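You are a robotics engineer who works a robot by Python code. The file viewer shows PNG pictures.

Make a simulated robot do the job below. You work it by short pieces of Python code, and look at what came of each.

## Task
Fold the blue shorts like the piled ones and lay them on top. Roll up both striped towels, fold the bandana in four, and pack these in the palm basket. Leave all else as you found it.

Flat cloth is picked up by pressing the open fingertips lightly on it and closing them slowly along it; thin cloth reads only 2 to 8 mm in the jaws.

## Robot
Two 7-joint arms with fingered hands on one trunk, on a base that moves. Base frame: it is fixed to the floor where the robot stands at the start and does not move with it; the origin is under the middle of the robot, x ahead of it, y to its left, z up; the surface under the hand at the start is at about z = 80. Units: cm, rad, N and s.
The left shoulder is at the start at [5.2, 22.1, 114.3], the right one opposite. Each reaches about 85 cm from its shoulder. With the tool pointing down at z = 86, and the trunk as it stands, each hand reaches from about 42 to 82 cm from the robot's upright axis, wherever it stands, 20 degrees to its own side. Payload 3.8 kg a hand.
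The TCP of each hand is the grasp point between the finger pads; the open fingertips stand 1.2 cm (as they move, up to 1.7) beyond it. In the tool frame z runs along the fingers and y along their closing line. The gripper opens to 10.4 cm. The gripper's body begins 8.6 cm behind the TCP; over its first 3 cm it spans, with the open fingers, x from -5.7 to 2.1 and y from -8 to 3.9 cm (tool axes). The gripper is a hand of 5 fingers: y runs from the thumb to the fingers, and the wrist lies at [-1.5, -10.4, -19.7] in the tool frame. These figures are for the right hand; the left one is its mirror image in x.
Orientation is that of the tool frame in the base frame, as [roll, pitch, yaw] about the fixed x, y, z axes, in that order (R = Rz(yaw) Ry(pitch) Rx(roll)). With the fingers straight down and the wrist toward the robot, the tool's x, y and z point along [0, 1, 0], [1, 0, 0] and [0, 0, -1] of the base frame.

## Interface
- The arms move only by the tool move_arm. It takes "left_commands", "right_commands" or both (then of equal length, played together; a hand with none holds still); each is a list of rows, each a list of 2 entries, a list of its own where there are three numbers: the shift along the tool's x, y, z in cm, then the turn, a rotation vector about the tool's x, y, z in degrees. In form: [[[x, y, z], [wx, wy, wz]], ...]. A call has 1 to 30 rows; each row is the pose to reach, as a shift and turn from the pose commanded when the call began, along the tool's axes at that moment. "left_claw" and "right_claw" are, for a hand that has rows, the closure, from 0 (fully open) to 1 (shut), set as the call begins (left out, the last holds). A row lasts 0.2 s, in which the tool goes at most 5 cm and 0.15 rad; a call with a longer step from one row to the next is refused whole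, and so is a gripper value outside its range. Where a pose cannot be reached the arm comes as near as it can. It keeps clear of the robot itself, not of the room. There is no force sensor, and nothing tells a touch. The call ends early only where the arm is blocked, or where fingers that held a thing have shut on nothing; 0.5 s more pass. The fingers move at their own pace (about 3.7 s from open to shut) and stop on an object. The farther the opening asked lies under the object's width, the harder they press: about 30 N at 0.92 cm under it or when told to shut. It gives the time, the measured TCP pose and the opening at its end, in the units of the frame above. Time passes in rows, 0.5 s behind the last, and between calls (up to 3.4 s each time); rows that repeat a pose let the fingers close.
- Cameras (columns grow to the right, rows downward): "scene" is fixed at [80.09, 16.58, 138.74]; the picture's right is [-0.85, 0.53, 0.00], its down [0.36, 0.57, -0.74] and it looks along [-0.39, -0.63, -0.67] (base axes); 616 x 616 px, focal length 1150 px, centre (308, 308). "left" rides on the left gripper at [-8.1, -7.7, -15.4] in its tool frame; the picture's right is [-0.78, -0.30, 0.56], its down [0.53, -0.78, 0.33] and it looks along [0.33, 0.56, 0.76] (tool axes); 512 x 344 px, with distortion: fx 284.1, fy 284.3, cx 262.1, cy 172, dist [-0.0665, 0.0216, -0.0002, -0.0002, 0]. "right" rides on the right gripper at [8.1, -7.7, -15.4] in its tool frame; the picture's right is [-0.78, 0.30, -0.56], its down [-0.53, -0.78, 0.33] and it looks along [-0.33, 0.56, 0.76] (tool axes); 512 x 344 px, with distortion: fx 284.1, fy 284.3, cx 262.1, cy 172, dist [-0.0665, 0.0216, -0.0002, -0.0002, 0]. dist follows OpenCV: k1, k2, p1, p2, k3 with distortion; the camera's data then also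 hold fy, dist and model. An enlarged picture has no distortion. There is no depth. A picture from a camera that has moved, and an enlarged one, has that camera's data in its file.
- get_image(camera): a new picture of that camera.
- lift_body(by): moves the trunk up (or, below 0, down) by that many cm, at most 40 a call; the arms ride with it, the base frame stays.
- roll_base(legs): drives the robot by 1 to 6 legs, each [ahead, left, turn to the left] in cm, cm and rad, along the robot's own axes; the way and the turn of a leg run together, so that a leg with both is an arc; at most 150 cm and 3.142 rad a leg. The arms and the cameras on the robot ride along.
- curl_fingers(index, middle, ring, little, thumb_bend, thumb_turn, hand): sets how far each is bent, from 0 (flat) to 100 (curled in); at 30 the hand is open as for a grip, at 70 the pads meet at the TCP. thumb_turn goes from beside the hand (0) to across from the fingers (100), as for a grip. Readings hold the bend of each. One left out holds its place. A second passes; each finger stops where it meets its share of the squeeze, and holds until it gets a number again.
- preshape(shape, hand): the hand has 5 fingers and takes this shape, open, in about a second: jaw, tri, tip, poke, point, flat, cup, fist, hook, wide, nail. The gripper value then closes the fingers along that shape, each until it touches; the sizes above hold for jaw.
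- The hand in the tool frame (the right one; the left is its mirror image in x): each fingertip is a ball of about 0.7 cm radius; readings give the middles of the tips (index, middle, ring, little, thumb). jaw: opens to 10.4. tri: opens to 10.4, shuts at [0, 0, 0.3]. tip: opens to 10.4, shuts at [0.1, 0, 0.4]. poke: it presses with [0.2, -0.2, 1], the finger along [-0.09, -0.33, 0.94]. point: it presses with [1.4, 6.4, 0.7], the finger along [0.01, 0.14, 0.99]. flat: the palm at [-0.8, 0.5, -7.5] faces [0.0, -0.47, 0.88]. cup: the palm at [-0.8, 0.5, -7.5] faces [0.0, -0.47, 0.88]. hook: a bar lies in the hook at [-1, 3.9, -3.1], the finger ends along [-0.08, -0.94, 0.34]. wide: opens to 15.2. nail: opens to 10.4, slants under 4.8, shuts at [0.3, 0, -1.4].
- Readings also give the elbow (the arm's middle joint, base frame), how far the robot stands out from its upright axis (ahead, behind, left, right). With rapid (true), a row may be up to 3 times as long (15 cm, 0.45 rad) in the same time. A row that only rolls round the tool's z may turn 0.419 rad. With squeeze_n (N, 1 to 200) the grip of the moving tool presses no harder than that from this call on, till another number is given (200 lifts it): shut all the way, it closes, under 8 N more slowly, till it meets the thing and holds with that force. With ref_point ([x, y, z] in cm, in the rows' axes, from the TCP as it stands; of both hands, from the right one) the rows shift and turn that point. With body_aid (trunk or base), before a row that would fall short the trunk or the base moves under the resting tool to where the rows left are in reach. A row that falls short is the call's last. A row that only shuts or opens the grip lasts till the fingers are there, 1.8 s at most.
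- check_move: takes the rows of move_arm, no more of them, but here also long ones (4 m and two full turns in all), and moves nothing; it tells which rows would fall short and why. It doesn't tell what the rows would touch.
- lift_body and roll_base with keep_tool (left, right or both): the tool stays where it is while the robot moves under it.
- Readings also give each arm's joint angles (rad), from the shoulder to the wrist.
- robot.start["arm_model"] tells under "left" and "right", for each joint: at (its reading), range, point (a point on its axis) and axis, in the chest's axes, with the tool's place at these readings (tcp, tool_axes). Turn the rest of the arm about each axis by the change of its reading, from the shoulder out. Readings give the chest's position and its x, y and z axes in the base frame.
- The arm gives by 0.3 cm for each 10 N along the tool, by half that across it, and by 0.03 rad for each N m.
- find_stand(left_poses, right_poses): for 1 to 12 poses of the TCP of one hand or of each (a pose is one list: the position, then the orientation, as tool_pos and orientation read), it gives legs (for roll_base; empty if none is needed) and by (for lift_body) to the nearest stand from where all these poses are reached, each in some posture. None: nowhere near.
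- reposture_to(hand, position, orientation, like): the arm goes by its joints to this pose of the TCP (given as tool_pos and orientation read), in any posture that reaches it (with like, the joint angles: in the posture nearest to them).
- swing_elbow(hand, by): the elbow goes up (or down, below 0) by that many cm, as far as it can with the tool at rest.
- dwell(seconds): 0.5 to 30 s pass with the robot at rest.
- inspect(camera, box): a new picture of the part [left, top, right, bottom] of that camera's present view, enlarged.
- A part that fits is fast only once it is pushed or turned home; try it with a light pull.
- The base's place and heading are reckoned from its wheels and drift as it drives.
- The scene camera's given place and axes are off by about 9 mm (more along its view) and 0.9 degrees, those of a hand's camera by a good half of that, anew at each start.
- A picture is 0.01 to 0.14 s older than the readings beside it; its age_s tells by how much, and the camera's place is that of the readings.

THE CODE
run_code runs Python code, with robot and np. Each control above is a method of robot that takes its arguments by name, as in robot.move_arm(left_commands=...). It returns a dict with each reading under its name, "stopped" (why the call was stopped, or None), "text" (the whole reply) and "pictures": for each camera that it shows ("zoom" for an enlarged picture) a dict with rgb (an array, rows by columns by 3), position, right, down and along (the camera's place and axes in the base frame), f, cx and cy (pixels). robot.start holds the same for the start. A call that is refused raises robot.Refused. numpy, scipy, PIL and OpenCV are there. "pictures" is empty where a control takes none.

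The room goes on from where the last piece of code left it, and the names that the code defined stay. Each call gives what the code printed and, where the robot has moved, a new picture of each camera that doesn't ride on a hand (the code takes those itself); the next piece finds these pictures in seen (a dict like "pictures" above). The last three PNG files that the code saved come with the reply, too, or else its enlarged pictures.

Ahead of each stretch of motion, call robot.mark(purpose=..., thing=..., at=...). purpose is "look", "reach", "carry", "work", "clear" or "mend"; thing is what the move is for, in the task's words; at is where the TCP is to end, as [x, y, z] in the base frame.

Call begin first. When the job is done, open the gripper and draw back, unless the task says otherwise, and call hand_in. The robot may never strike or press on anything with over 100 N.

Request:
begin()

```text
The code runs in /workdir/runs/start0.
time: 0.0
left_tool_pos: [51.94, -2.21, 101.45]
left_orientation: [3.14, 0.004, 1.562]
left_width: 10.37
left_shape: jaw
left_bend: [30.0, 30.0, 30.0, 30.0, 30.0, 97.0]
left_fingertips: [[-0.6, 5.81, 0.41], [1.08, 5.88, 0.37], [2.78, 6.07, -0.07], [4.28, 5.65, -1.94], [-0.03, -5.91, 0.15]]
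left_joint angles: [1.592, 0.365, -1.244, 1.798, 0.874, -1.703, 1.257]
left_elbow: [33.4, 29.88, 111.7]
right_tool_pos: [37.06, -40.61, 89.37]
right_orientation: [3.141, 0.002, 1.576]
right_width: 10.37
right_shape: jaw
right_bend: [30.0, 30.0, 30.0, 30.0, 30.0, 97.0]
right_fingertips: [[0.61, 5.83, 0.34], [-1.06, 5.94, 0.47], [-2.88, 5.88, -0.02], [-4.28, 5.7, -1.87], [0.03, -5.88, 0.17]]
right_joint angles: [0.271, 2.367, -0.763, 2.342, 0.763, -0.134, 1.353]
right_elbow: [4.9, -44.01, 133.82]
trunk travel left (down, up): [-22.1, 23.5]
robot x, y, heading: [0.01, 0.31, 0.002]
stands out: [60.0, 32.0, 36.0, 51.0]
chest position: [1.25, -0.03, 114.81]
chest axes: [[0.9893, 0.0, -0.1458], [0.0, 1.0, 0.0001], [0.1458, -0.0001, 0.9893]]
at 0 s; pictures: scene
```

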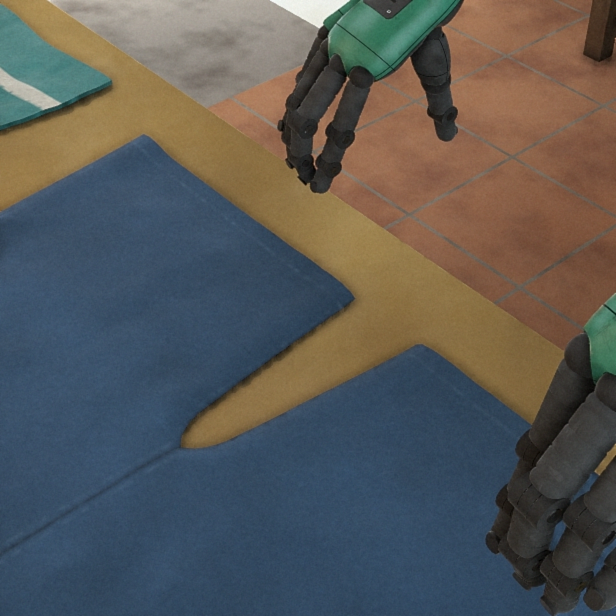

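```python
from PIL import Image
import os
print(os.getcwd())
print({k:v for k,v in robot.start.items() if k not in ('pictures','text')})
def save(p,name,scale=1):
    im=Image.fromarray(np.asarray(p['rgb']).astype(np.uint8))
    if scale!=1: im=im.resize((int(im.width*scale),int(im.height*scale)),Image.LANCZOS)
    im.save(name)
for c in ['left','right']:
    r=robot.get_image(camera=c)
    p=r['pictures'][c]
    print({k:v for k,v in p.items() if k!='rgb'})
    save(p,c+'0.png',2)
```

```text
/workdir/runs/start0
{'stopped': None, 'time': 0.0, 'left_tool_pos': [51.94, -2.21, 101.45], 'left_orientation': [3.14, 0.004, 1.562], 'left_width': 10.37, 'left_shape': 'jaw', 'left_bend': [30.0, 30.0, 30.0, 30.0, 30.0, 97.0], 'left_fingertips': [[-0.6, 5.81, 0.41], [1.08, 5.88, 0.37], [2.78, 6.07, -0.07], [4.28, 5.65, -1.94], [-0.03, -5.91, 0.15]], 'left_joint angles': [1.592, 0.365, -1.244, 1.798, 0.874, -1.703, 1.257], 'left_elbow': [33.4, 29.88, 111.7], 'right_tool_pos': [37.06, -40.61, 89.37], 'right_orientation': [3.141, 0.002, 1.576], 'right_width': 10.37, 'right_shape': 'jaw', 'right_bend': [30.0, 30.0, 30.0, 30.0, 30.0, 97.0], 'right_fingertips': [[0.61, 5.83, 0.34], [-1.06, 5.94, 0.47], [-2.88, 5.88, -0.02], [-4.28, 5.7, -1.87], [0.03, -5.88, 0.17]], 'right_joint angles': [0.271, 2.367, -0.763, 2.342, 0.763, -0.134, 1.353], 'right_elbow': [4.9, -44.01, 133.82], 'trunk travel left (down, up)': [-22.1, 23.5], 'robot x, y, heading': [0.01, 0.31, 0.002], 'stands out': [60.0, 32.0, 36.0, 51.0], 'chest position': [1.25, -0.03, 114.81], 'chest axes': [[0.9893, 0.0, -0.1458], [0.0, 1.0, 0.0001], [0.1458, -0.0001, 0.9893]], 'arm_model': {'left': {'at': [1.59174, 0.36547, -1.24477, 1.79839, 0.87389, -1.70362, 1.25576], 'range': [[-1.15192, 2.96706], [-0.40143, 2.56563], [-2.56563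, 2.56563], [0.03491, 2.51327], [-2.86234, 2.86234], [-2.00713, 2.00713], [-3.00197, 3.00197]], 'point': [[3.97, 15.22, 0.02], [3.97, 22.12, 0.02], [12.15, 25.25, 0.19], [32.22, 29.94, 1.56], [36.31, 20.49, 5.14], [38.82, -0.54, 12.16], [42.75, -0.58, 8.31]], 'axis': [[0.0, -1.0, 0.0001], [-0.0211, 0.0001, 0.9998], [-0.9338, -0.3573, -0.0197], [0.1344, -0.2993, -0.9447], [-0.1124, 0.9425, -0.3146], [-0.6687, -0.306, -0.6776], [-0.7136, 0.0082, 0.7005]], 'slides': [False, False, False, False, False, False, False], 'tcp': [52.06, -2.2, -5.79], 'tool_axes': [[0.0087, 1.0, -0.0029], [0.9889, -0.0082, 0.1484], [0.1483, -0.0042, -0.9889]]}, 'right': {'at': [0.26965, 2.36736, -0.76236, 2.34188, 0.76306, -0.13491, 1.35315], 'range': [[-1.15192, 2.96706], [-0.40143, 2.56563], [-2.56563, 2.56563], [0.03491, 2.51327], [-2.86234, 2.86234], [-2.00713, 2.00713], [-3.00197, 3.00197]], 'point': [[3.97, -15.2, 0.02], [3.97, -22.1, 0.02], [2.3, -28.22, 6.06], [0.85, -43.97, 19.34], [9.75, -45.08, 13.15], [25.93, -42.11, -1.92], [29.84, -42.1, -5.78]], 'axis': [[0.0, -1.0, 0.0001], [-0.9638, 0.0, -0.2666], [-0.1907, -0.6991, 0.6892], [0.5308, 0.5171, 0.6714], [0.7251, 0.133, -0.6757], [0.6869, -0.2106, 0.6956], [0.7118, 0.0015, -0.7024]], 'slides': [False, False, False, False, False, False, False], 'tcp': [39.13, -40.6, -19.91], 'tool_axes': [[-0.0049, 1.0, -0.0028], [0.9893, 0.0053, 0.1457], [0.1458, -0.0021, -0.9893]]}}}
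{'position': array([ 44.12, -10.14, 116.84]), 'right': array([-0.301 , -0.7755, -0.555 ]), 'down': array([-0.7721,  0.5398, -0.3355]), 'along': array([ 0.5597,  0.3276, -0.7611]), 'f': 284.1, 'cx': 262.1, 'cy': 172.0, 'fy': 284.3, 'dist': array([-0.0665,  0.0216, -0.0002, -0.0002,  0.    ]), 'model': 'radial', 'age_s': 0.09}
{'position': array([ 29.34, -32.59, 104.9 ]), 'right': array([ 0.301 , -0.774 ,  0.5572]), 'down': array([-0.7739, -0.5397, -0.3315]), 'along': array([ 0.5572, -0.3314, -0.7614]), 'f': 284.1, 'cx': 262.1, 'cy': 172.0, 'fy': 284.3, 'dist': array([-0.0665,  0.0216, -0.0002, -0.0002,  0.    ]), 'model': 'radial', 'age_s': 0.081}
at 0 s; pictures: left0.png, right0.png
```

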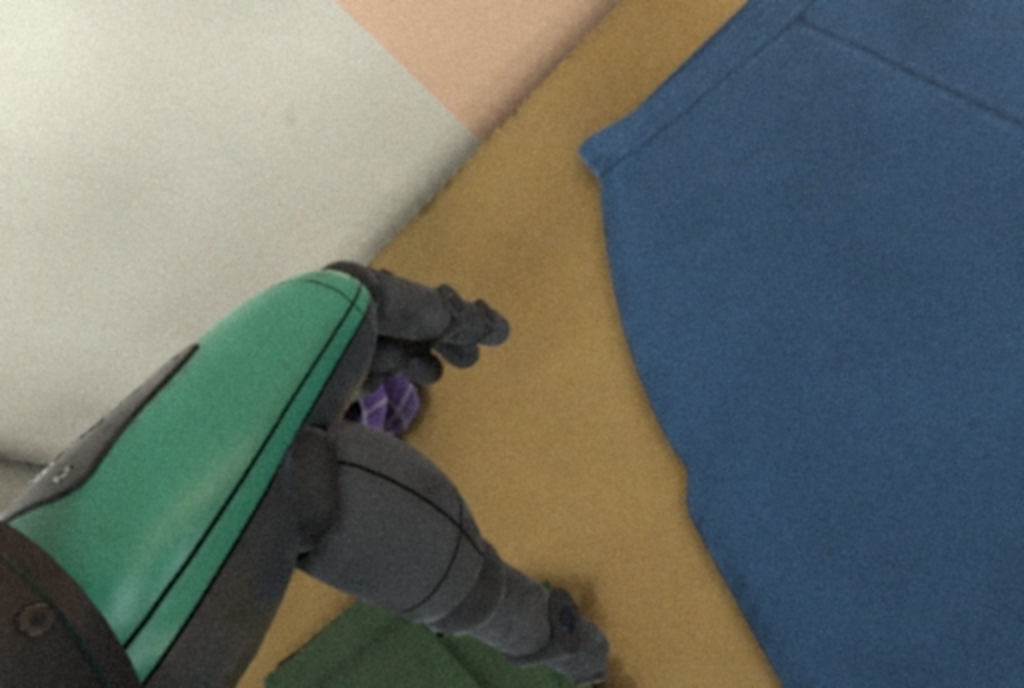

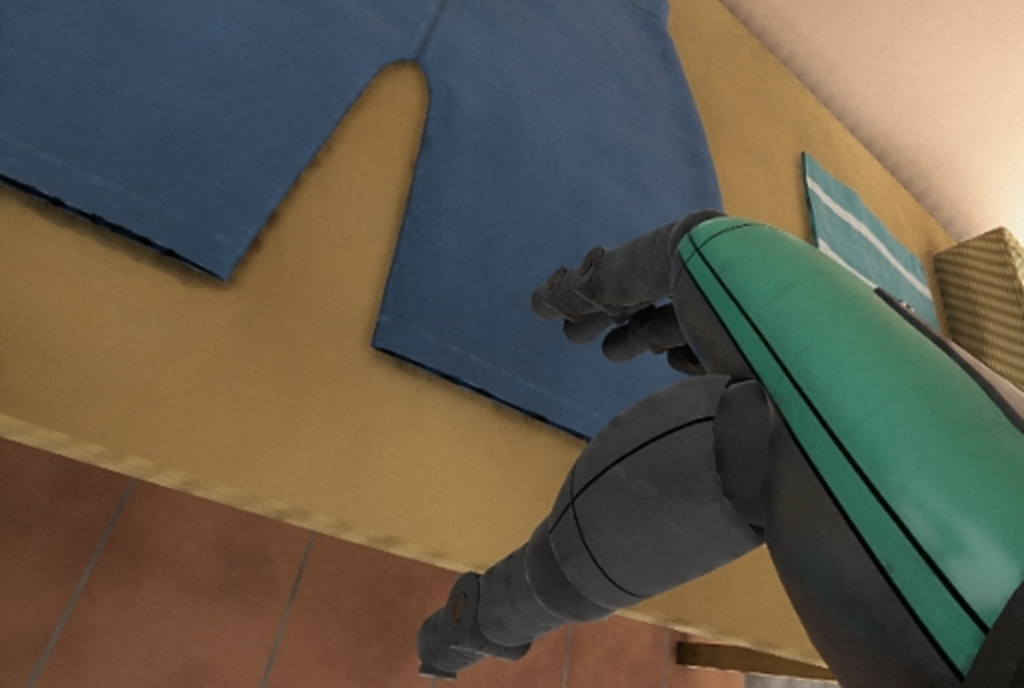

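```python
import cv2
from scipy.spatial.transform import Rotation as Rot
def proj(p,P):
    P=np.asarray(P,float); d=P-np.asarray(p['position'])
    x=d@np.asarray(p['right']); y=d@np.asarray(p['down']); z=d@np.asarray(p['along'])
    zz=np.where(z>1e-3,z,np.nan)
    x=x/zz;y=y/zz
    if p.get('dist') is not None:
        k1,k2,p1,p2,k3=p['dist']; r2=x*x+y*y
        s=1+k1*r2+k2*r2*r2+k3*r2**3
        bad=r2>2.2
        x,y=x*s+2*p1*x*y+p2*(r2+2*x*x), y*s+p1*(r2+2*y*y)+2*p2*x*y
        x=np.where(bad,np.nan,x)
    return np.stack([p['cx']+p['f']*x,p['cy']+p.get('fy',p['f'])*y],-1)
def ray(p,u,v):
    x=(u-p['cx'])/p['f']; y=(v-p['cy'])/p.get('fy',p['f'])
    if p.get('dist') is not None:
        K=np.array([[p['f'],0,p['cx']],[0,p.get('fy',p['f']),p['cy']],[0,0,1]])
        x,y=cv2.undistortPointsIter(np.array([[[u,v]]],float),K,np.asarray(p['dist'],float),None,None,(3,50,1e-9))[0,0]
    d=x*np.asarray(p['right'])+y*np.asarray(p['down'])+np.asarray(p['along'])
    return d/np.linalg.norm(d)
def hit(p,u,v,z=80):
    d=ray(p,u,v); o=np.asarray(p['position']); return o+d*(z-o[2])/d[2]
def tri(obs):
    A=np.zeros((3,3));b=np.zeros(3)
    for p,u,v in obs:
        d=ray(p,u,v);M=np.eye(3)-np.outer(d,d);A+=M;b+=M@np.asarray(p['position'])
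    X=np.linalg.solve(A,b)
    return X,[float(np.linalg.norm(np.cross(X-np.asarray(p['position']),ray(p,u,v)))) for p,u,v in obs]
def ortho(p,xr,yr,z=80,s=6,grid=10):
    xs=np.arange(xr[1],xr[0],-1/s); ys=np.arange(yr[1],yr[0],-1/s)
    X,Y=np.meshgrid(xs,ys,indexing='ij')
    uv=proj(p,np.stack([X,Y,np.full_like(X,z)],-1))
    uv=np.nan_to_num(uv,nan=-100).astype(np.float32)
    im=cv2.remap(np.asarray(p['rgb']).astype(np.uint8),uv[...,0],uv[...,1],cv2.INTER_CUBIC,borderValue=0)
    im=np.ascontiguousarray(im)
    if grid:
        ov=im.copy()
        for x in range(int(np.ceil(xr[0]/grid))*grid,int(xr[1])+1,grid):
            r=int((xr[1]-x)*s); cv2.line(ov,(0,r),(im.shape[1],r),(255,255,255),1)
        for y in range(int(np.ceil(yr[0]/grid))*grid,int(yr[1])+1,grid):
            c=int((yr[1]-y)*s); cv2.line(ov,(c,0),(c,im.shape[0]),(255,255,255),1)
        im=cv2.addWeighted(ov,0.25,im,0.75,0)
        for x in range(int(np.ceil(xr[0]/grid))*grid,int(xr[1])+1,grid):
            r=int((xr[1]-x)*s); cv2.putText(im,str(x),(2,r-2),0,0.4,(255,255,0),1)
        for y in range(int(np.ceil(yr[0]/grid))*grid,int(yr[1])+1,grid):
            c=int((yr[1]-y)*s); cv2.putText(im,str(y),(c+2,12),0,0.4,(255,255,0),1)
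    return im
def sv(im,name): Image.fromarray(im).save(name)
def pic(c): return robot.get_image(camera=c)['pictures'][c]
S0=pic('scene');L0=pic('left');R0=pic('right')
print({k:v for k,v in S0.items() if k!='rgb'})
for n,p in [('s',S0),('l',L0),('r',R0)]:
    sv(ortho(p,(10,110),(-130,70),s=6),f'o{n}.png')
```

```text
{'position': array([ 80.09,  16.58, 138.74]), 'right': array([-0.847 ,  0.5316,  0.    ]), 'down': array([ 0.3576,  0.5699, -0.7398]), 'along': array([-0.3933, -0.6266, -0.6728]), 'f': 1149.5, 'cx': 308.0, 'cy': 308.0, 'age_s': 0.085}
at 0 s; pictures: os.png, ol.png, or.png
```

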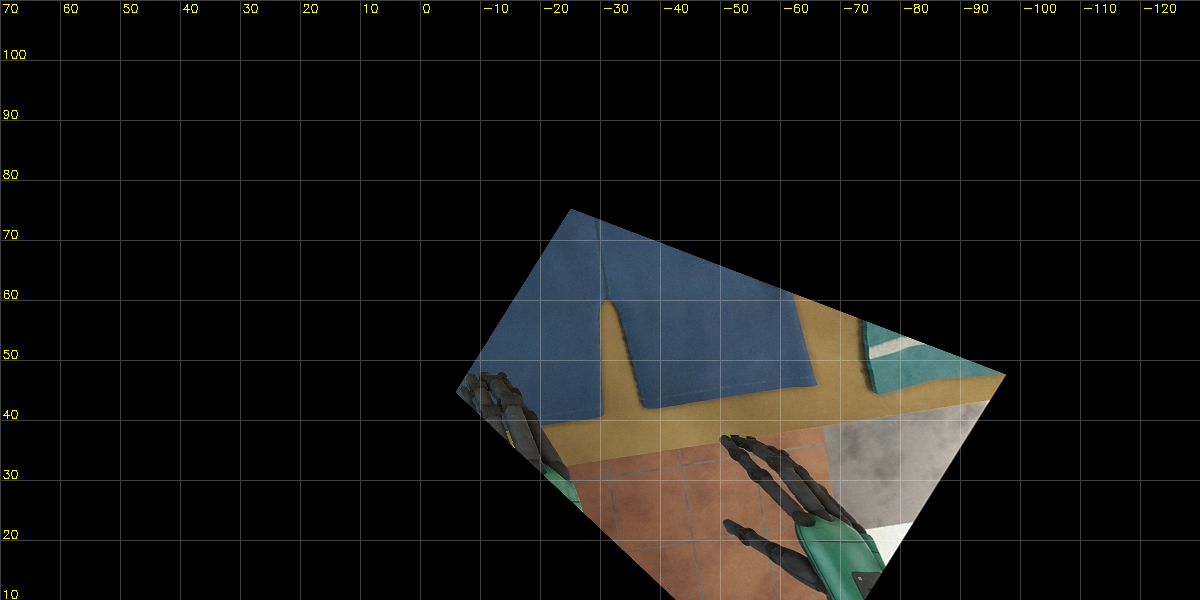

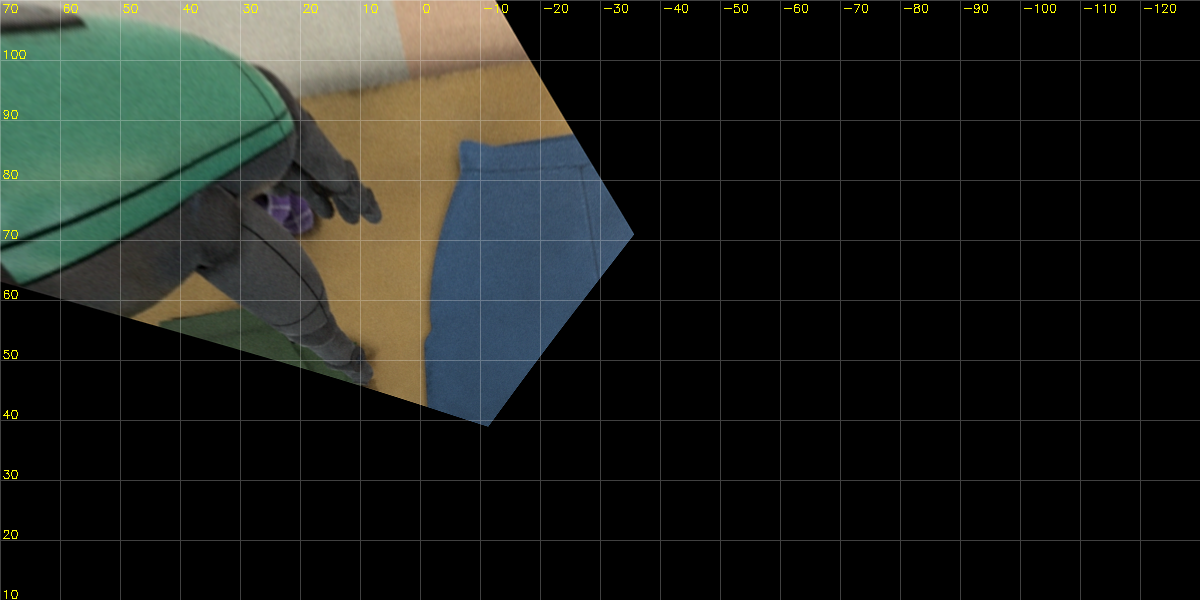

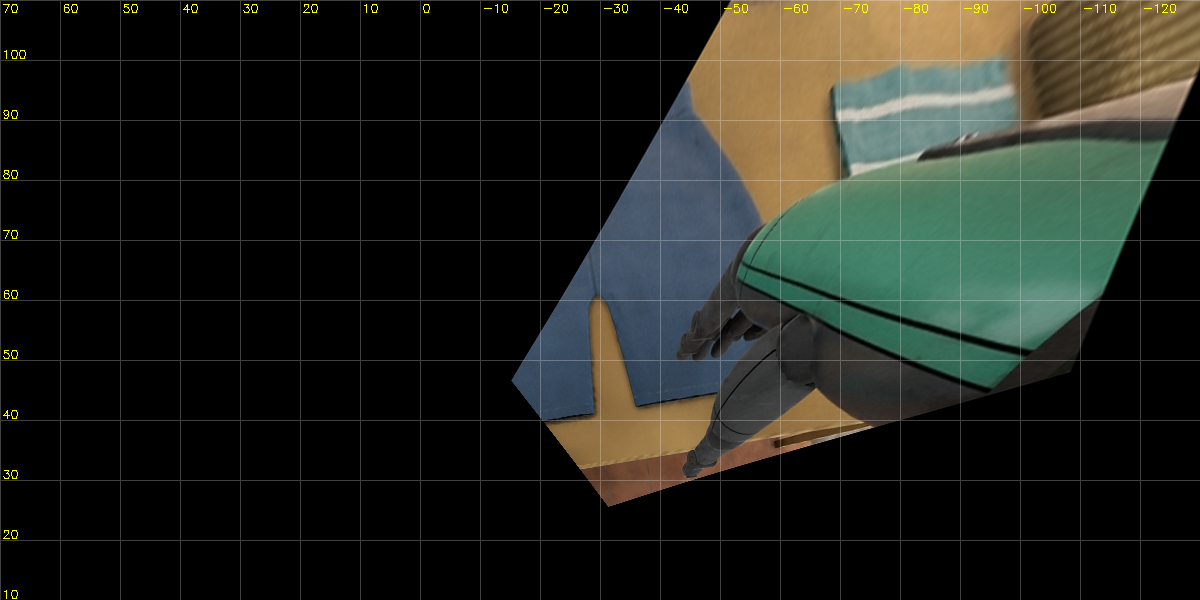

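```python
from scipy.spatial.transform import Slerp
ST={k:v for k,v in robot.start.items() if k not in('pictures','text')}
def upd(r):
    for k,v in r.items():
        if k not in('pictures','text'): ST[k]=v
    return r
def cur(h): return np.array(ST[h+'_tool_pos'],float), Rot.from_euler('xyz',ST[h+'_orientation'])
RD=Rot.from_matrix(np.array([[0,1,0],[1,0,0],[0,0,-1]],float).T)
def ori(yaw=0,pitch=0,roll=0):
    # yaw: heading of tool y (deg, left +); pitch>0: fingers lean toward tool y (away from wrist); roll about heading
    return Rot.from_euler('z',yaw,degrees=True)*Rot.from_euler('y',-pitch,degrees=True)*Rot.from_euler('x',roll,degrees=True)*RD
def torows(h,poses):
    p0,R0_=cur(h)
    return [[[float(v) for v in R0_.inv().apply(np.asarray(p)-p0)],[float(v) for v in (R0_.inv()*R).as_rotvec(degrees=True)]] for p,R in poses]
def seg_n(a,b,step=4.5,rot=0.135):
    return max(1,int(np.ceil(max(np.linalg.norm(np.asarray(b[0])-np.asarray(a[0]))/step,(a[1].inv()*b[1]).magnitude()/rot))))
def seg(a,b,n):
    rv=(a[1].inv()*b[1]).as_rotvec()
    return [(np.asarray(a[0],float)+(np.asarray(b[0],float)-np.asarray(a[0],float))*t,a[1]*Rot.from_rotvec(rv*t)) for t in np.arange(1,n+1)/n]
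def path(L=None,R=None,step=4.5,rot=0.135):
    W={h:w for h,w in(('left',L),('right',R)) if w}
    out={h:[] for h in W}; last={h:cur(h) for h in W}
    m=max(len(w) for w in W.values())
    for i in range(m):
        st=step[i] if isinstance(step,(list,tuple)) else step
        tg={h:W[h][min(i,len(W[h])-1)] for h in W}
        n=max(seg_n(last[h],tg[h],st,rot) for h in W)
        for h in W: out[h]+=seg(last[h],tg[h],n); last[h]=tg[h]
    return out
def brief(r):
    print('t',r.get('time'),'stopped',r.get('stopped'))
    for h in('left','right'):
        print(' ',h,ST[h+'_tool_pos'],ST[h+'_orientation'],'w',ST[h+'_width'],'elbow',ST[h+'_elbow'],'q',ST[h+'_joint angles'])
    print('  base',ST['robot x, y, heading'],'chest',ST['chest position'])
def chk(L=None,R=None,**kw):
    P=path(L,R,step=kw.pop('step',15),rot=0.5)
    r=robot.check_move(**{h+'_commands':torows(h,P[h]) for h in P},**kw)
    print(r['text']); return r
def play(P,quiet=False,**kw):
    n=len(next(iter(P.values()))); r=None
    for i in range(0,n,30):
        r=upd(robot.move_arm(**{h+'_commands':torows(h,P[h][i:i+30]) for h in P},**kw))
        if r['stopped']: break
    if not quiet: brief(r)
    return r
def go(L=None,R=None,step=4.5,rot=0.135,**kw): return play(path(L,R,step,rot),**kw)
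CAM={'left':([-8.1,-7.7,-15.4],[-0.78,-0.30,0.56],[0.53,-0.78,0.33],[0.33,0.56,0.76]),'right':([8.1,-7.7,-15.4],[-0.78,0.30,-0.56],[-0.53,-0.78,0.33],[-0.33,0.56,0.76])}
def fake(h,pose):
    p,R=pose; c=CAM[h]; b=dict(L0 if h=='left' else R0)
    b['position']=np.asarray(p)+R.apply(c[0]); b['right'],b['down'],b['along']=[R.apply(v) for v in c[1:]]
    return b
PL=(np.array([50,12,126.]),ori(55,-10)); PR=(np.array([52,-55,126.]),ori(-50,-10))
a=ortho(fake('left',PL),(0,130),(-220,130),s=3); b=ortho(fake('right',PR),(0,130),(-220,130),s=3)
sv(np.vstack([a,b]),'plan.png')
chk([PL],[PR])
```

```text
every row is in reach
left fingertips at the last pose, as now bent (base frame): [[53.7, 16.3, 124.7], [52.3, 17.3, 124.6], [51.0, 18.4, 125.0], [49.8, 19.3, 126.9], [46.6, 7.2, 126.9]]
right fingertips at the last pose, as now bent (base frame): [[56.1, -58.9, 124.7], [54.9, -60.1, 124.6], [53.6, -61.2, 125.0], [52.6, -62.3, 126.9], [48.3, -50.5, 126.9]]
at 0 s; pictures: scene, plan.png
```

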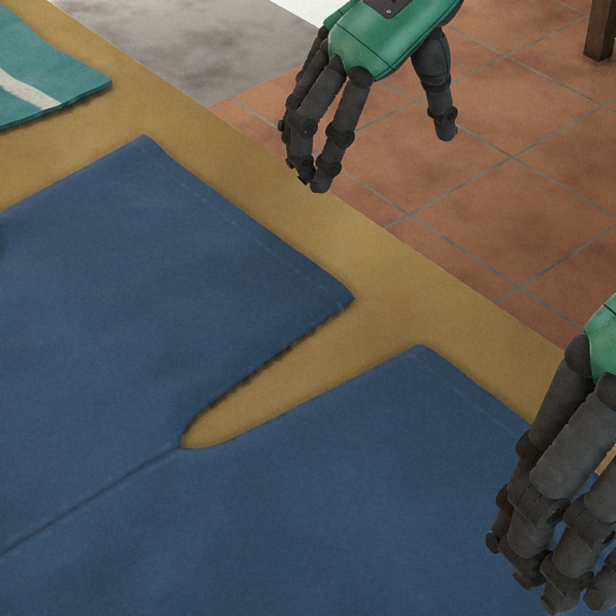

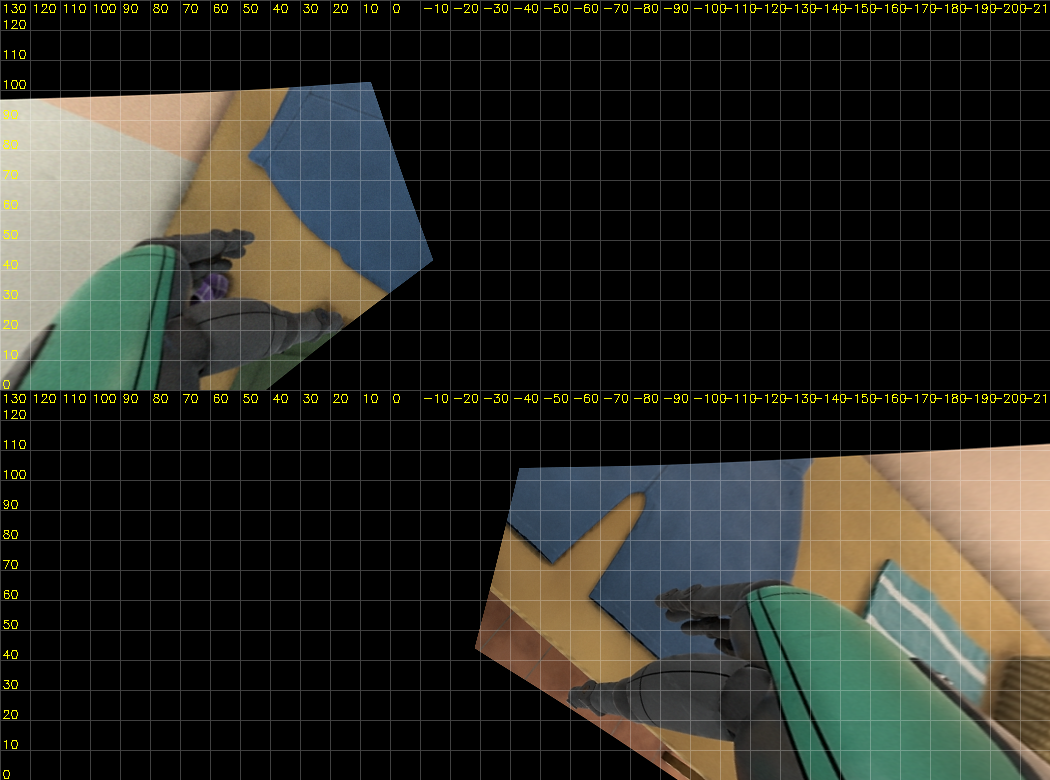

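```python
def foot(PL,PR):
    a=ortho(fake('left',PL),(0,130),(-220,130),s=3); b=ortho(fake('right',PR),(0,130),(-220,130),s=3)
    for im in(a,b):
        for off in (29,98):
            pts=[(int((130-y)*3),int((130-(off-0.15*y))*3)) for y in(130,-220)]
            cv2.line(im,pts[0],pts[1],(255,0,0),1)
    return np.vstack([a,b])
PL=(np.array([42,15,124.]),ori(75,-10)); PR=(np.array([45,-58,126.]),ori(-62,-10))
sv(foot(PL,PR),'plan.png')
chk([PL],[PR])
```

```text
every row is in reach
left fingertips at the last pose, as now bent (base frame): [[44.0, 20.3, 122.7], [42.4, 20.8, 122.6], [40.8, 21.4, 123.0], [39.3, 21.8, 124.9], [40.4, 9.3, 124.8]]
right fingertips at the last pose, as now bent (base frame): [[48.2, -62.7, 124.7], [46.7, -63.6, 124.6], [45.3, -64.4, 125.0], [44.0, -65.3, 126.9], [42.3, -52.8, 126.9]]
at 0 s; pictures: scene, plan.png
```

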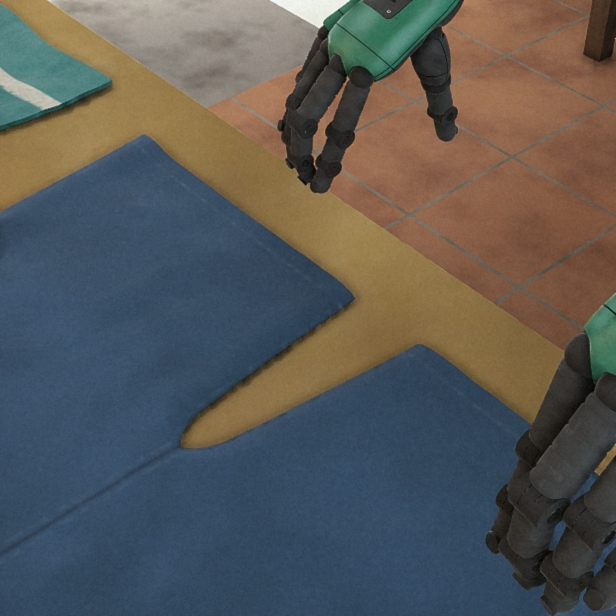

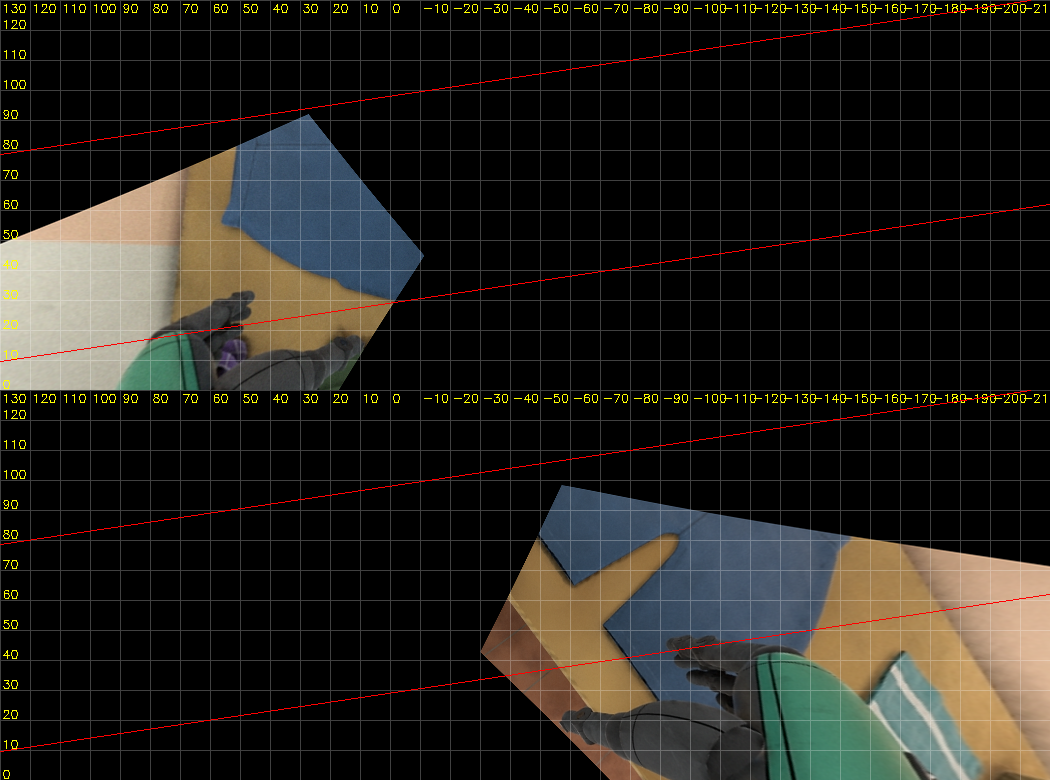

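```python
PL=(np.array([43,12,124.]),ori(62,-8)); PR=(np.array([44,-58,126.]),ori(-50,-5))
robot.mark(purpose='look',thing='piled shorts, striped towels, bandana and palm basket',at=[44,-58,126])
r=go([PL],[PR])
L1=pic('left');R1=pic('right');S1=pic('scene')
save(L1,'l.png',2);save(R1,'r.png',2)
sv(np.vstack([ortho(L1,(0,130),(-60,130),s=5),ortho(R1,(20,150),(-220,-30),s=5)]),'o.png')
```

```text
t 3.8 stopped None
  left [42.95, 11.95, 123.99] [-3.0, 0.0, 2.653] w 10.37 elbow [21.0, 32.8, 136.51] q [2.704, 0.471, -1.866, 1.583, 1.969, -2.012, 1.998]
  right [44.08, -58.0, 126.01] [-3.051, -0.002, 0.698] w 10.37 elbow [8.1, -42.89, 134.69] q [0.147, 2.34, 0.068, 1.187, 1.97, -1.426, 0.607]
  base [0.01, 0.31, 0.002] chest [1.26, -0.05, 114.8]
at 4 s; pictures: scene, l.png, r.png, o.png
```

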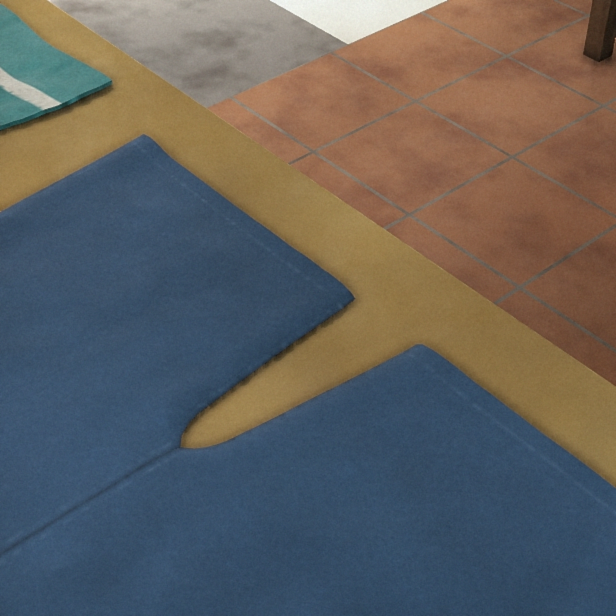

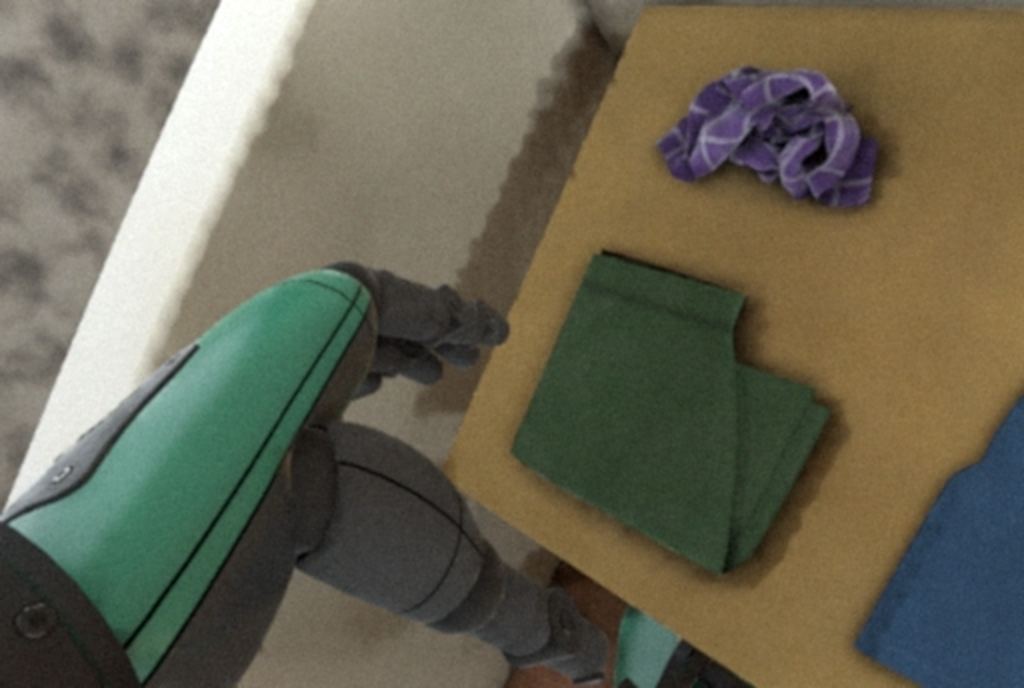

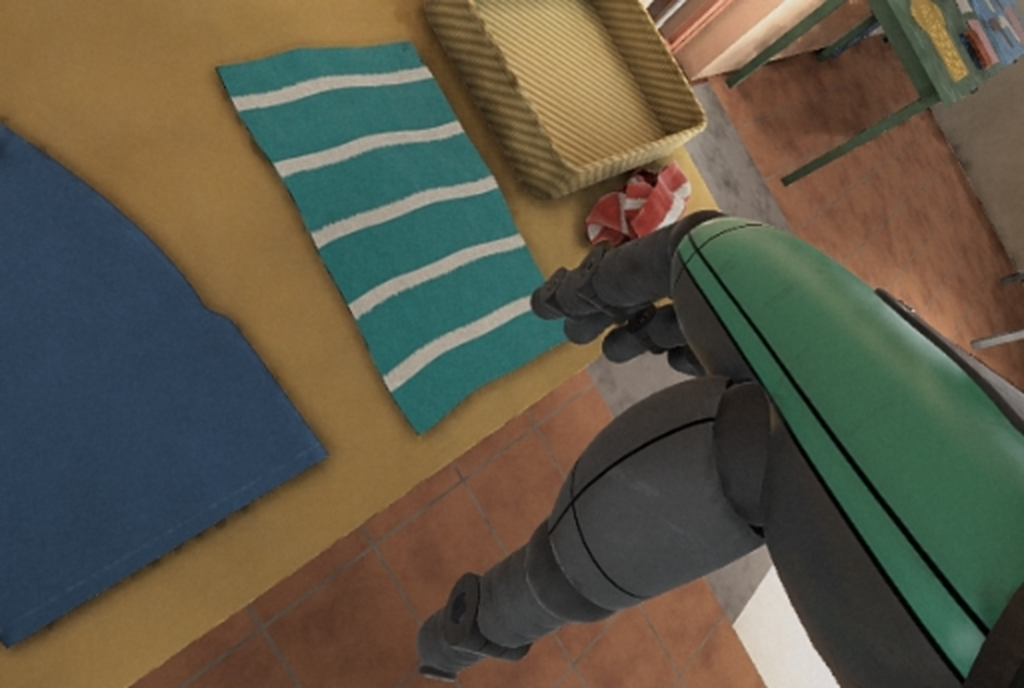

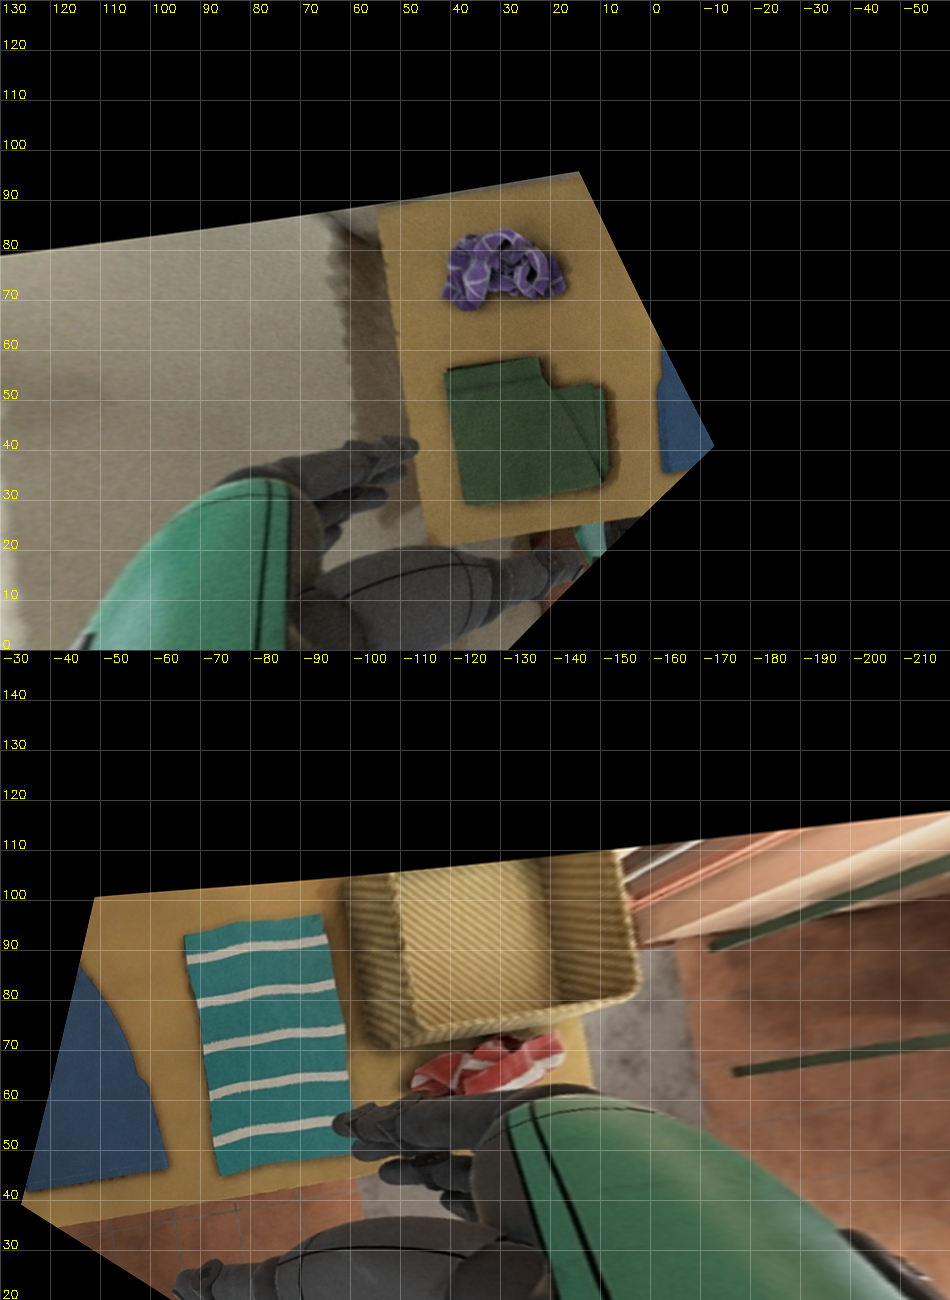

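```python
def zoom(c,box,name=None):
    r=robot.inspect(camera=c,box=box); p=r['pictures']['zoom']
    if name: save(p,name)
    return p
Zpile=zoom('left',[240,110,430,300],'z1.png')
Zban=zoom('left',[315,15,455,125],'z2.png')
Zred=zoom('right',[250,40,370,140],'z3.png')
print({k:v for k,v in Zpile.items() if k!='rgb'},Zpile['rgb'].shape)
```

```text
{'position': array([ 47.56,   3.4 , 140.33]), 'right': array([ 0.5109, -0.6913, -0.511 ]), 'down': array([-0.8552, -0.4693, -0.2203]), 'along': array([-0.0875,  0.5495, -0.8309]), 'f': 501.7, 'cx': 122.5, 'cy': 112.1, 'age_s': 0.083} (346, 512, 3)
at 4 s; pictures: z1.png, z2.png, z3.png
```

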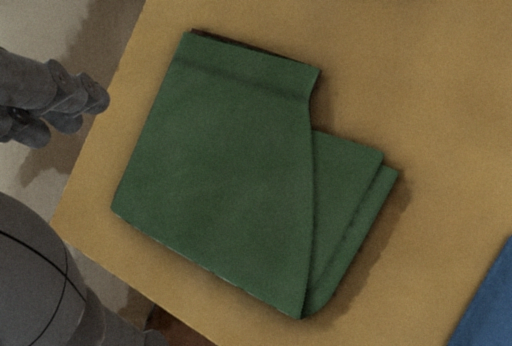

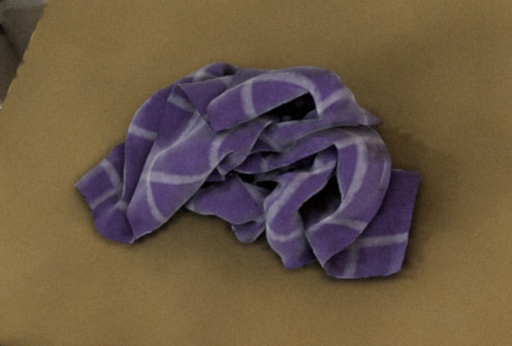

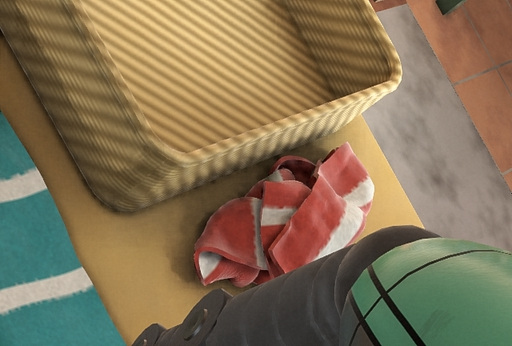

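```python
def enh(p,g=0.6,s=2):
    a=np.asarray(p['rgb']).astype(float)/255
    a=(np.clip(a/np.percentile(a,99.5),0,1)**g*255).astype(np.uint8)
    return cv2.resize(a,None,fx=s,fy=s,interpolation=cv2.INTER_CUBIC)
a=zoom('left',[335,170,425,240]); b=zoom('left',[330,235,415,295]); c=zoom('left',[285,115,385,185]); d=zoom('left',[245,205,340,275])
sv(np.vstack([enh(a),enh(b)]),'z1.png'); sv(np.vstack([enh(c),enh(d)]),'z2.png')
```

```text
at 4 s; pictures: z1.png, z2.png
```

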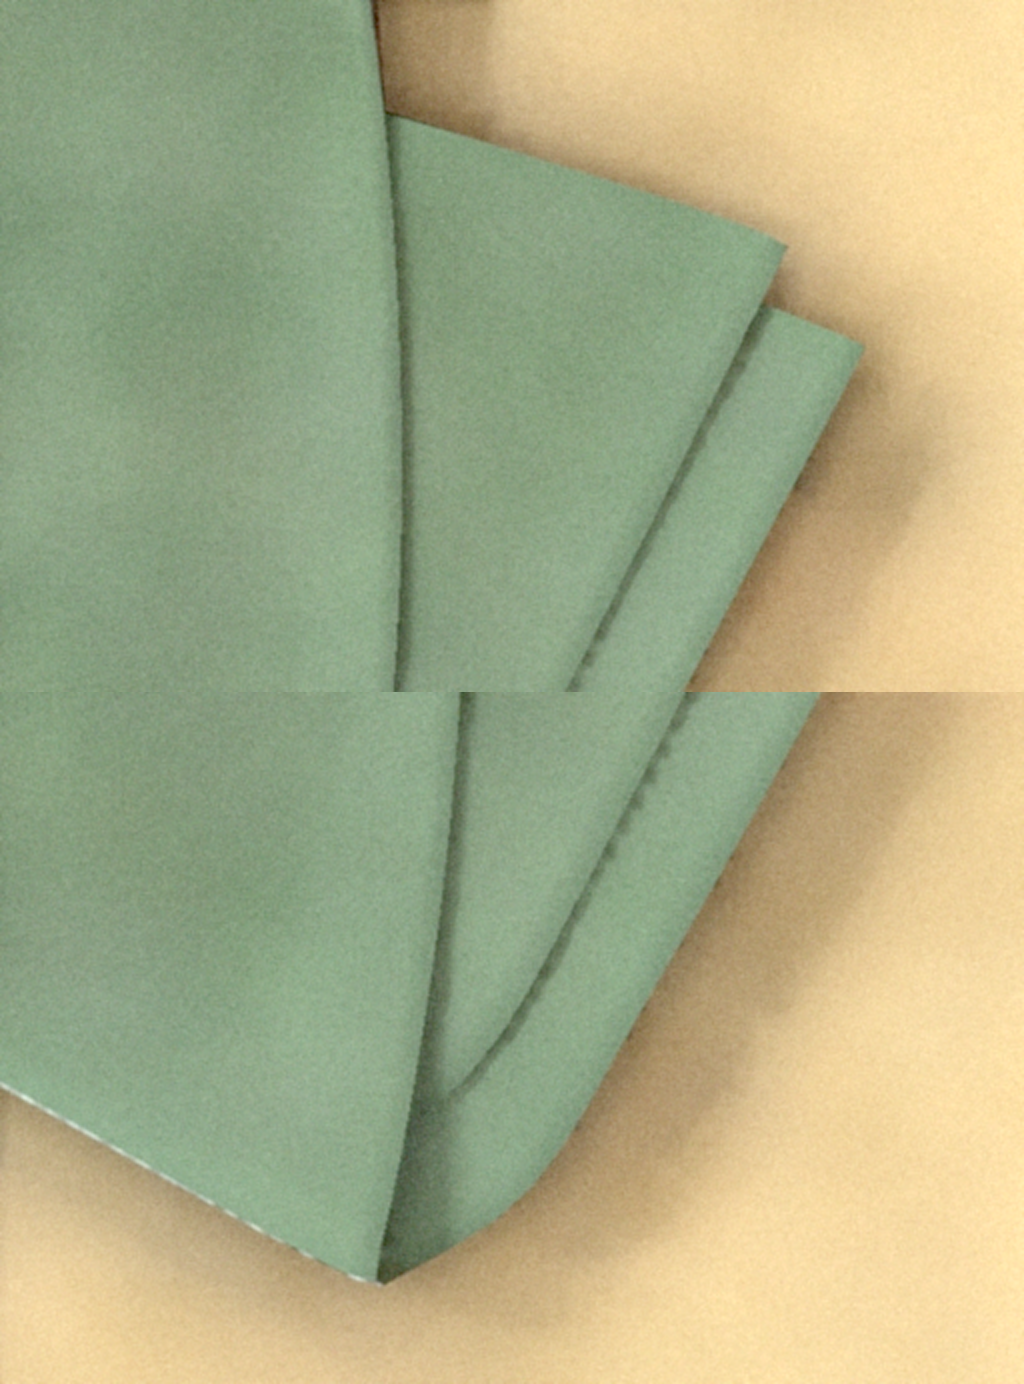

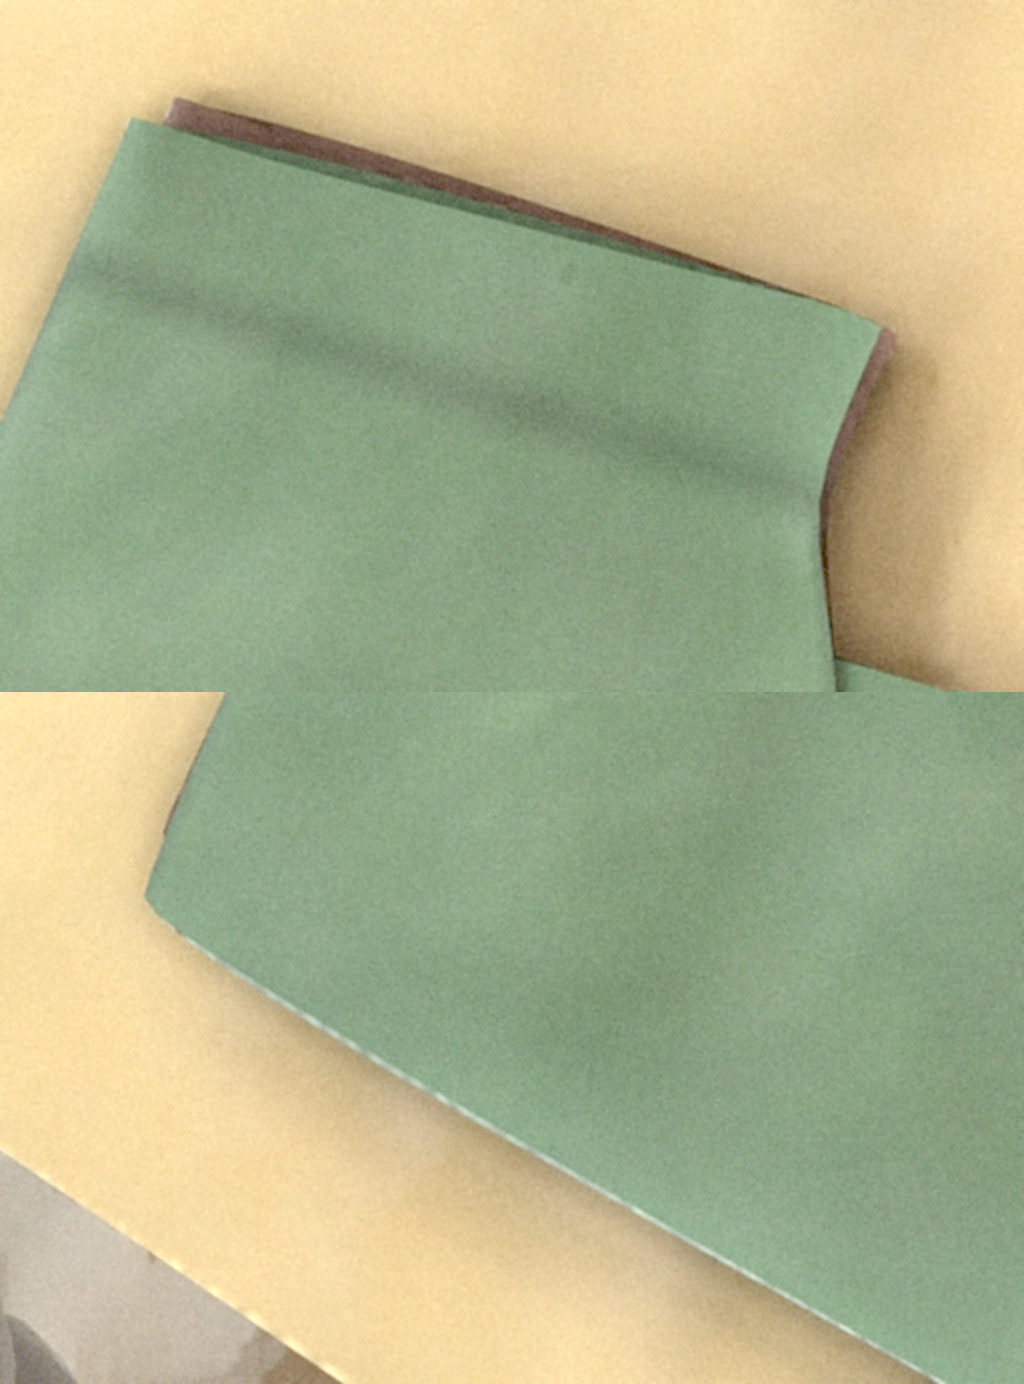

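```python
print('R inner',tri([(S1,354,297),(R0,186,172.5),(R1,2.5,323)]))
print('R inner R0R1',tri([(R0,186,172.5),(R1,2.5,323)]))
print('L inner',tri([(S1,420,345),(R0,114.5,140.5)]))
print('R outer',tri([(S1,146,135),(R1,164,227.5)]))
print('towel',tri([(S1,112,82),(R1,210,216.5)]))
print('towel far left',tri([(R0,402,76),(R1,108.5,33.5)]))
print('pile corner',tri([(L0,132.5,340),(L1,300,127.5)]))
for n,p,u,v in [('Lwaist',L0,290,76),('waistmid',L0,400,11),('Lhem out',L1,428,324),('Rwaist',R0,334,3),('Rhem out',R1,164,227.5),('Rhem out S',S1,146,135),('Rin',R0,186,172.5),('Lin',R0,114.5,140.5),('crotch',R0,205,30),('crotchS',S1,181,445),
  ('tabL near',L1,220,234),('tabL far',L1,322,4),('edgeL',L1,375,342),('edgeR1',R1,65,343),('edgeR2',R1,295,183),('edgeS1',S1,50,0),('edgeS2',S1,615,385)]:
    print(n,hit(p,u,v,80).round(1))
AM=robot.start['arm_model']
def chestR(): return np.array(ST['chest axes'],float).T
def fk(h,q,full=False):
    m=AM[h]; T=np.eye(4); pts=[]
    for i in range(7):
        a=np.array(m['axis'][i]);a=a/np.linalg.norm(a);pt=np.array(m['point'][i])
        pts.append((T[:3,:3]@pt+T[:3,3],T[:3,:3]@a))
        Rm=Rot.from_rotvec(a*(q[i]-m['at'][i])).as_matrix(); Ti=np.eye(4);Ti[:3,:3]=Rm;Ti[:3,3]=pt-Rm@pt
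        T=T@Ti
    p=T[:3,:3]@np.array(m['tcp'])+T[:3,3]; Rm=T[:3,:3]@np.array(m['tool_axes']).T
    return (p,Rm,pts) if full else (p,Rm)
for h in('left','right'):
    p,Rm=fk(h,ST[h+'_joint angles']); print(chestR()@p+ST['chest position'],ST[h+'_tool_pos'])
print(L1.keys()); print(r['text'])
```

```text
R inner (array([ 42.20861515, -35.86559892,  81.00401884]), [0.7446882787154608, 0.37812190081532804, 0.5396289650197147])
R inner R0R1 (array([ 41.85168913, -35.61752366,  81.14033022]), [0.24570948965298092, 0.2457094896529805])
L inner (array([ 41.16627101, -29.54111756,  80.6019056 ]), [0.35044486947155357, 0.3504448694715418])
R outer (array([ 46.62269556, -63.42063644,  81.62047827]), [0.15180844623231993, 0.1518084462322998])
towel (array([ 45.07900939, -73.96471475,  81.09269132]), [0.15339222890630955, 0.15339222890629564])
towel far left (array([ 91.68717408, -66.58251684,  81.53918594]), [0.1579334499372206, 0.15793344993721942])
pile corner (array([55.07983878, 38.32594056, 83.44084653]), [0.05262238752818185, 0.05262238752816869])
Lwaist [85.7 -6.6 80. ]
waistmid [ 81.7 -26.6  80. ]
Lhem out [35.5 -2.8 80. ]
Rwaist [ 95.8 -44.8  80. ]
Rhem out [ 46.5 -63.8  80. ]
Rhem out S [ 45.8 -65.8  80. ]
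Rin [ 42.3 -36.   80. ]
Lin [ 41.2 -29.2  80. ]
crotch [ 60.7 -29.   80. ]
crotchS [ 60.2 -31.1  80. ]
tabL near [21.2 44.7 80. ]
tabL far [87.9 54.5 80. ]
edgeL [26.8  2.2 80. ]
edgeR1 [ 34.5 -41.6  80. ]
edgeR2 [  44.4 -102.3   80. ]
edgeS1 [ 43.1 -94.6  80. ]
edgeS2 [ 31.7 -19.7  80. ]
[ 42.92887943  11.9428118  124.08489387] [42.95, 11.95, 123.99]
[ 44.06659033 -58.00349228 126.00395494] [44.08, -58.0, 126.01]
dict_keys(['position', 'right', 'down', 'along', 'f', 'cx', 'cy', 'fy', 'dist', 'model', 'age_s', 'rgb'])
time: 3.8
left_tool_pos: [42.95, 11.95, 123.99]
left_orientation: [-3.0, 0.0, 2.653]
left_width: 10.37
left_shape: jaw
left_bend: [30.0, 30.0, 30.0, 30.0, 30.0, 97.0]
left_fingertips: [[-0.6, 5.81, 0.41], [1.08, 5.88, 0.37], [2.78, 6.07, -0.07], [4.28, 5.65, -1.94], [-0.03, -5.91, 0.15]]
left_joint angles: [2.704, 0.471, -1.866, 1.583, 1.969, -2.012, 1.998]
left_elbow: [21.0, 32.8, 136.51]
right_tool_pos: [44.08, -58.0, 126.01]
right_orientation: [-3.051, -0.002, 0.698]
right_width: 10.37
right_shape: jaw
right_bend: [30.0, 30.0, 30.0, 30.0, 30.0, 97.0]
right_fingertips: [[0.61, 5.83, 0.34], [-1.06, 5.94, 0.47], [-2.88, 5.88, -0.02], [-4.28, 5.7, -1.87], [0.03, -5.88, 0.17]]
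right_joint angles: [0.147, 2.34, 0.068, 1.187, 1.97, -1.426, 0.607]
right_elbow: [8.1, -42.89, 134.69]
left joints allow a turn about the tool's z of: [3.491, -0.698]
right joints allow a turn about the tool's z of: [1.222, -1.222]
trunk travel left (down, up): [-22.1, 23.5]
robot x, y, heading: [0.01, 0.31, 0.002]
stands out: [49.0, 32.0, 40.0, 67.0]
chest position: [1.26, -0.05, 114.8]
chest axes: [[0.9893, 0.0001, -0.1461], [0.0, 1.0, 0.0003], [0.1461, -0.0003, 0.9893]]
at 4 s; pictures: none, as the robot has not moved
```

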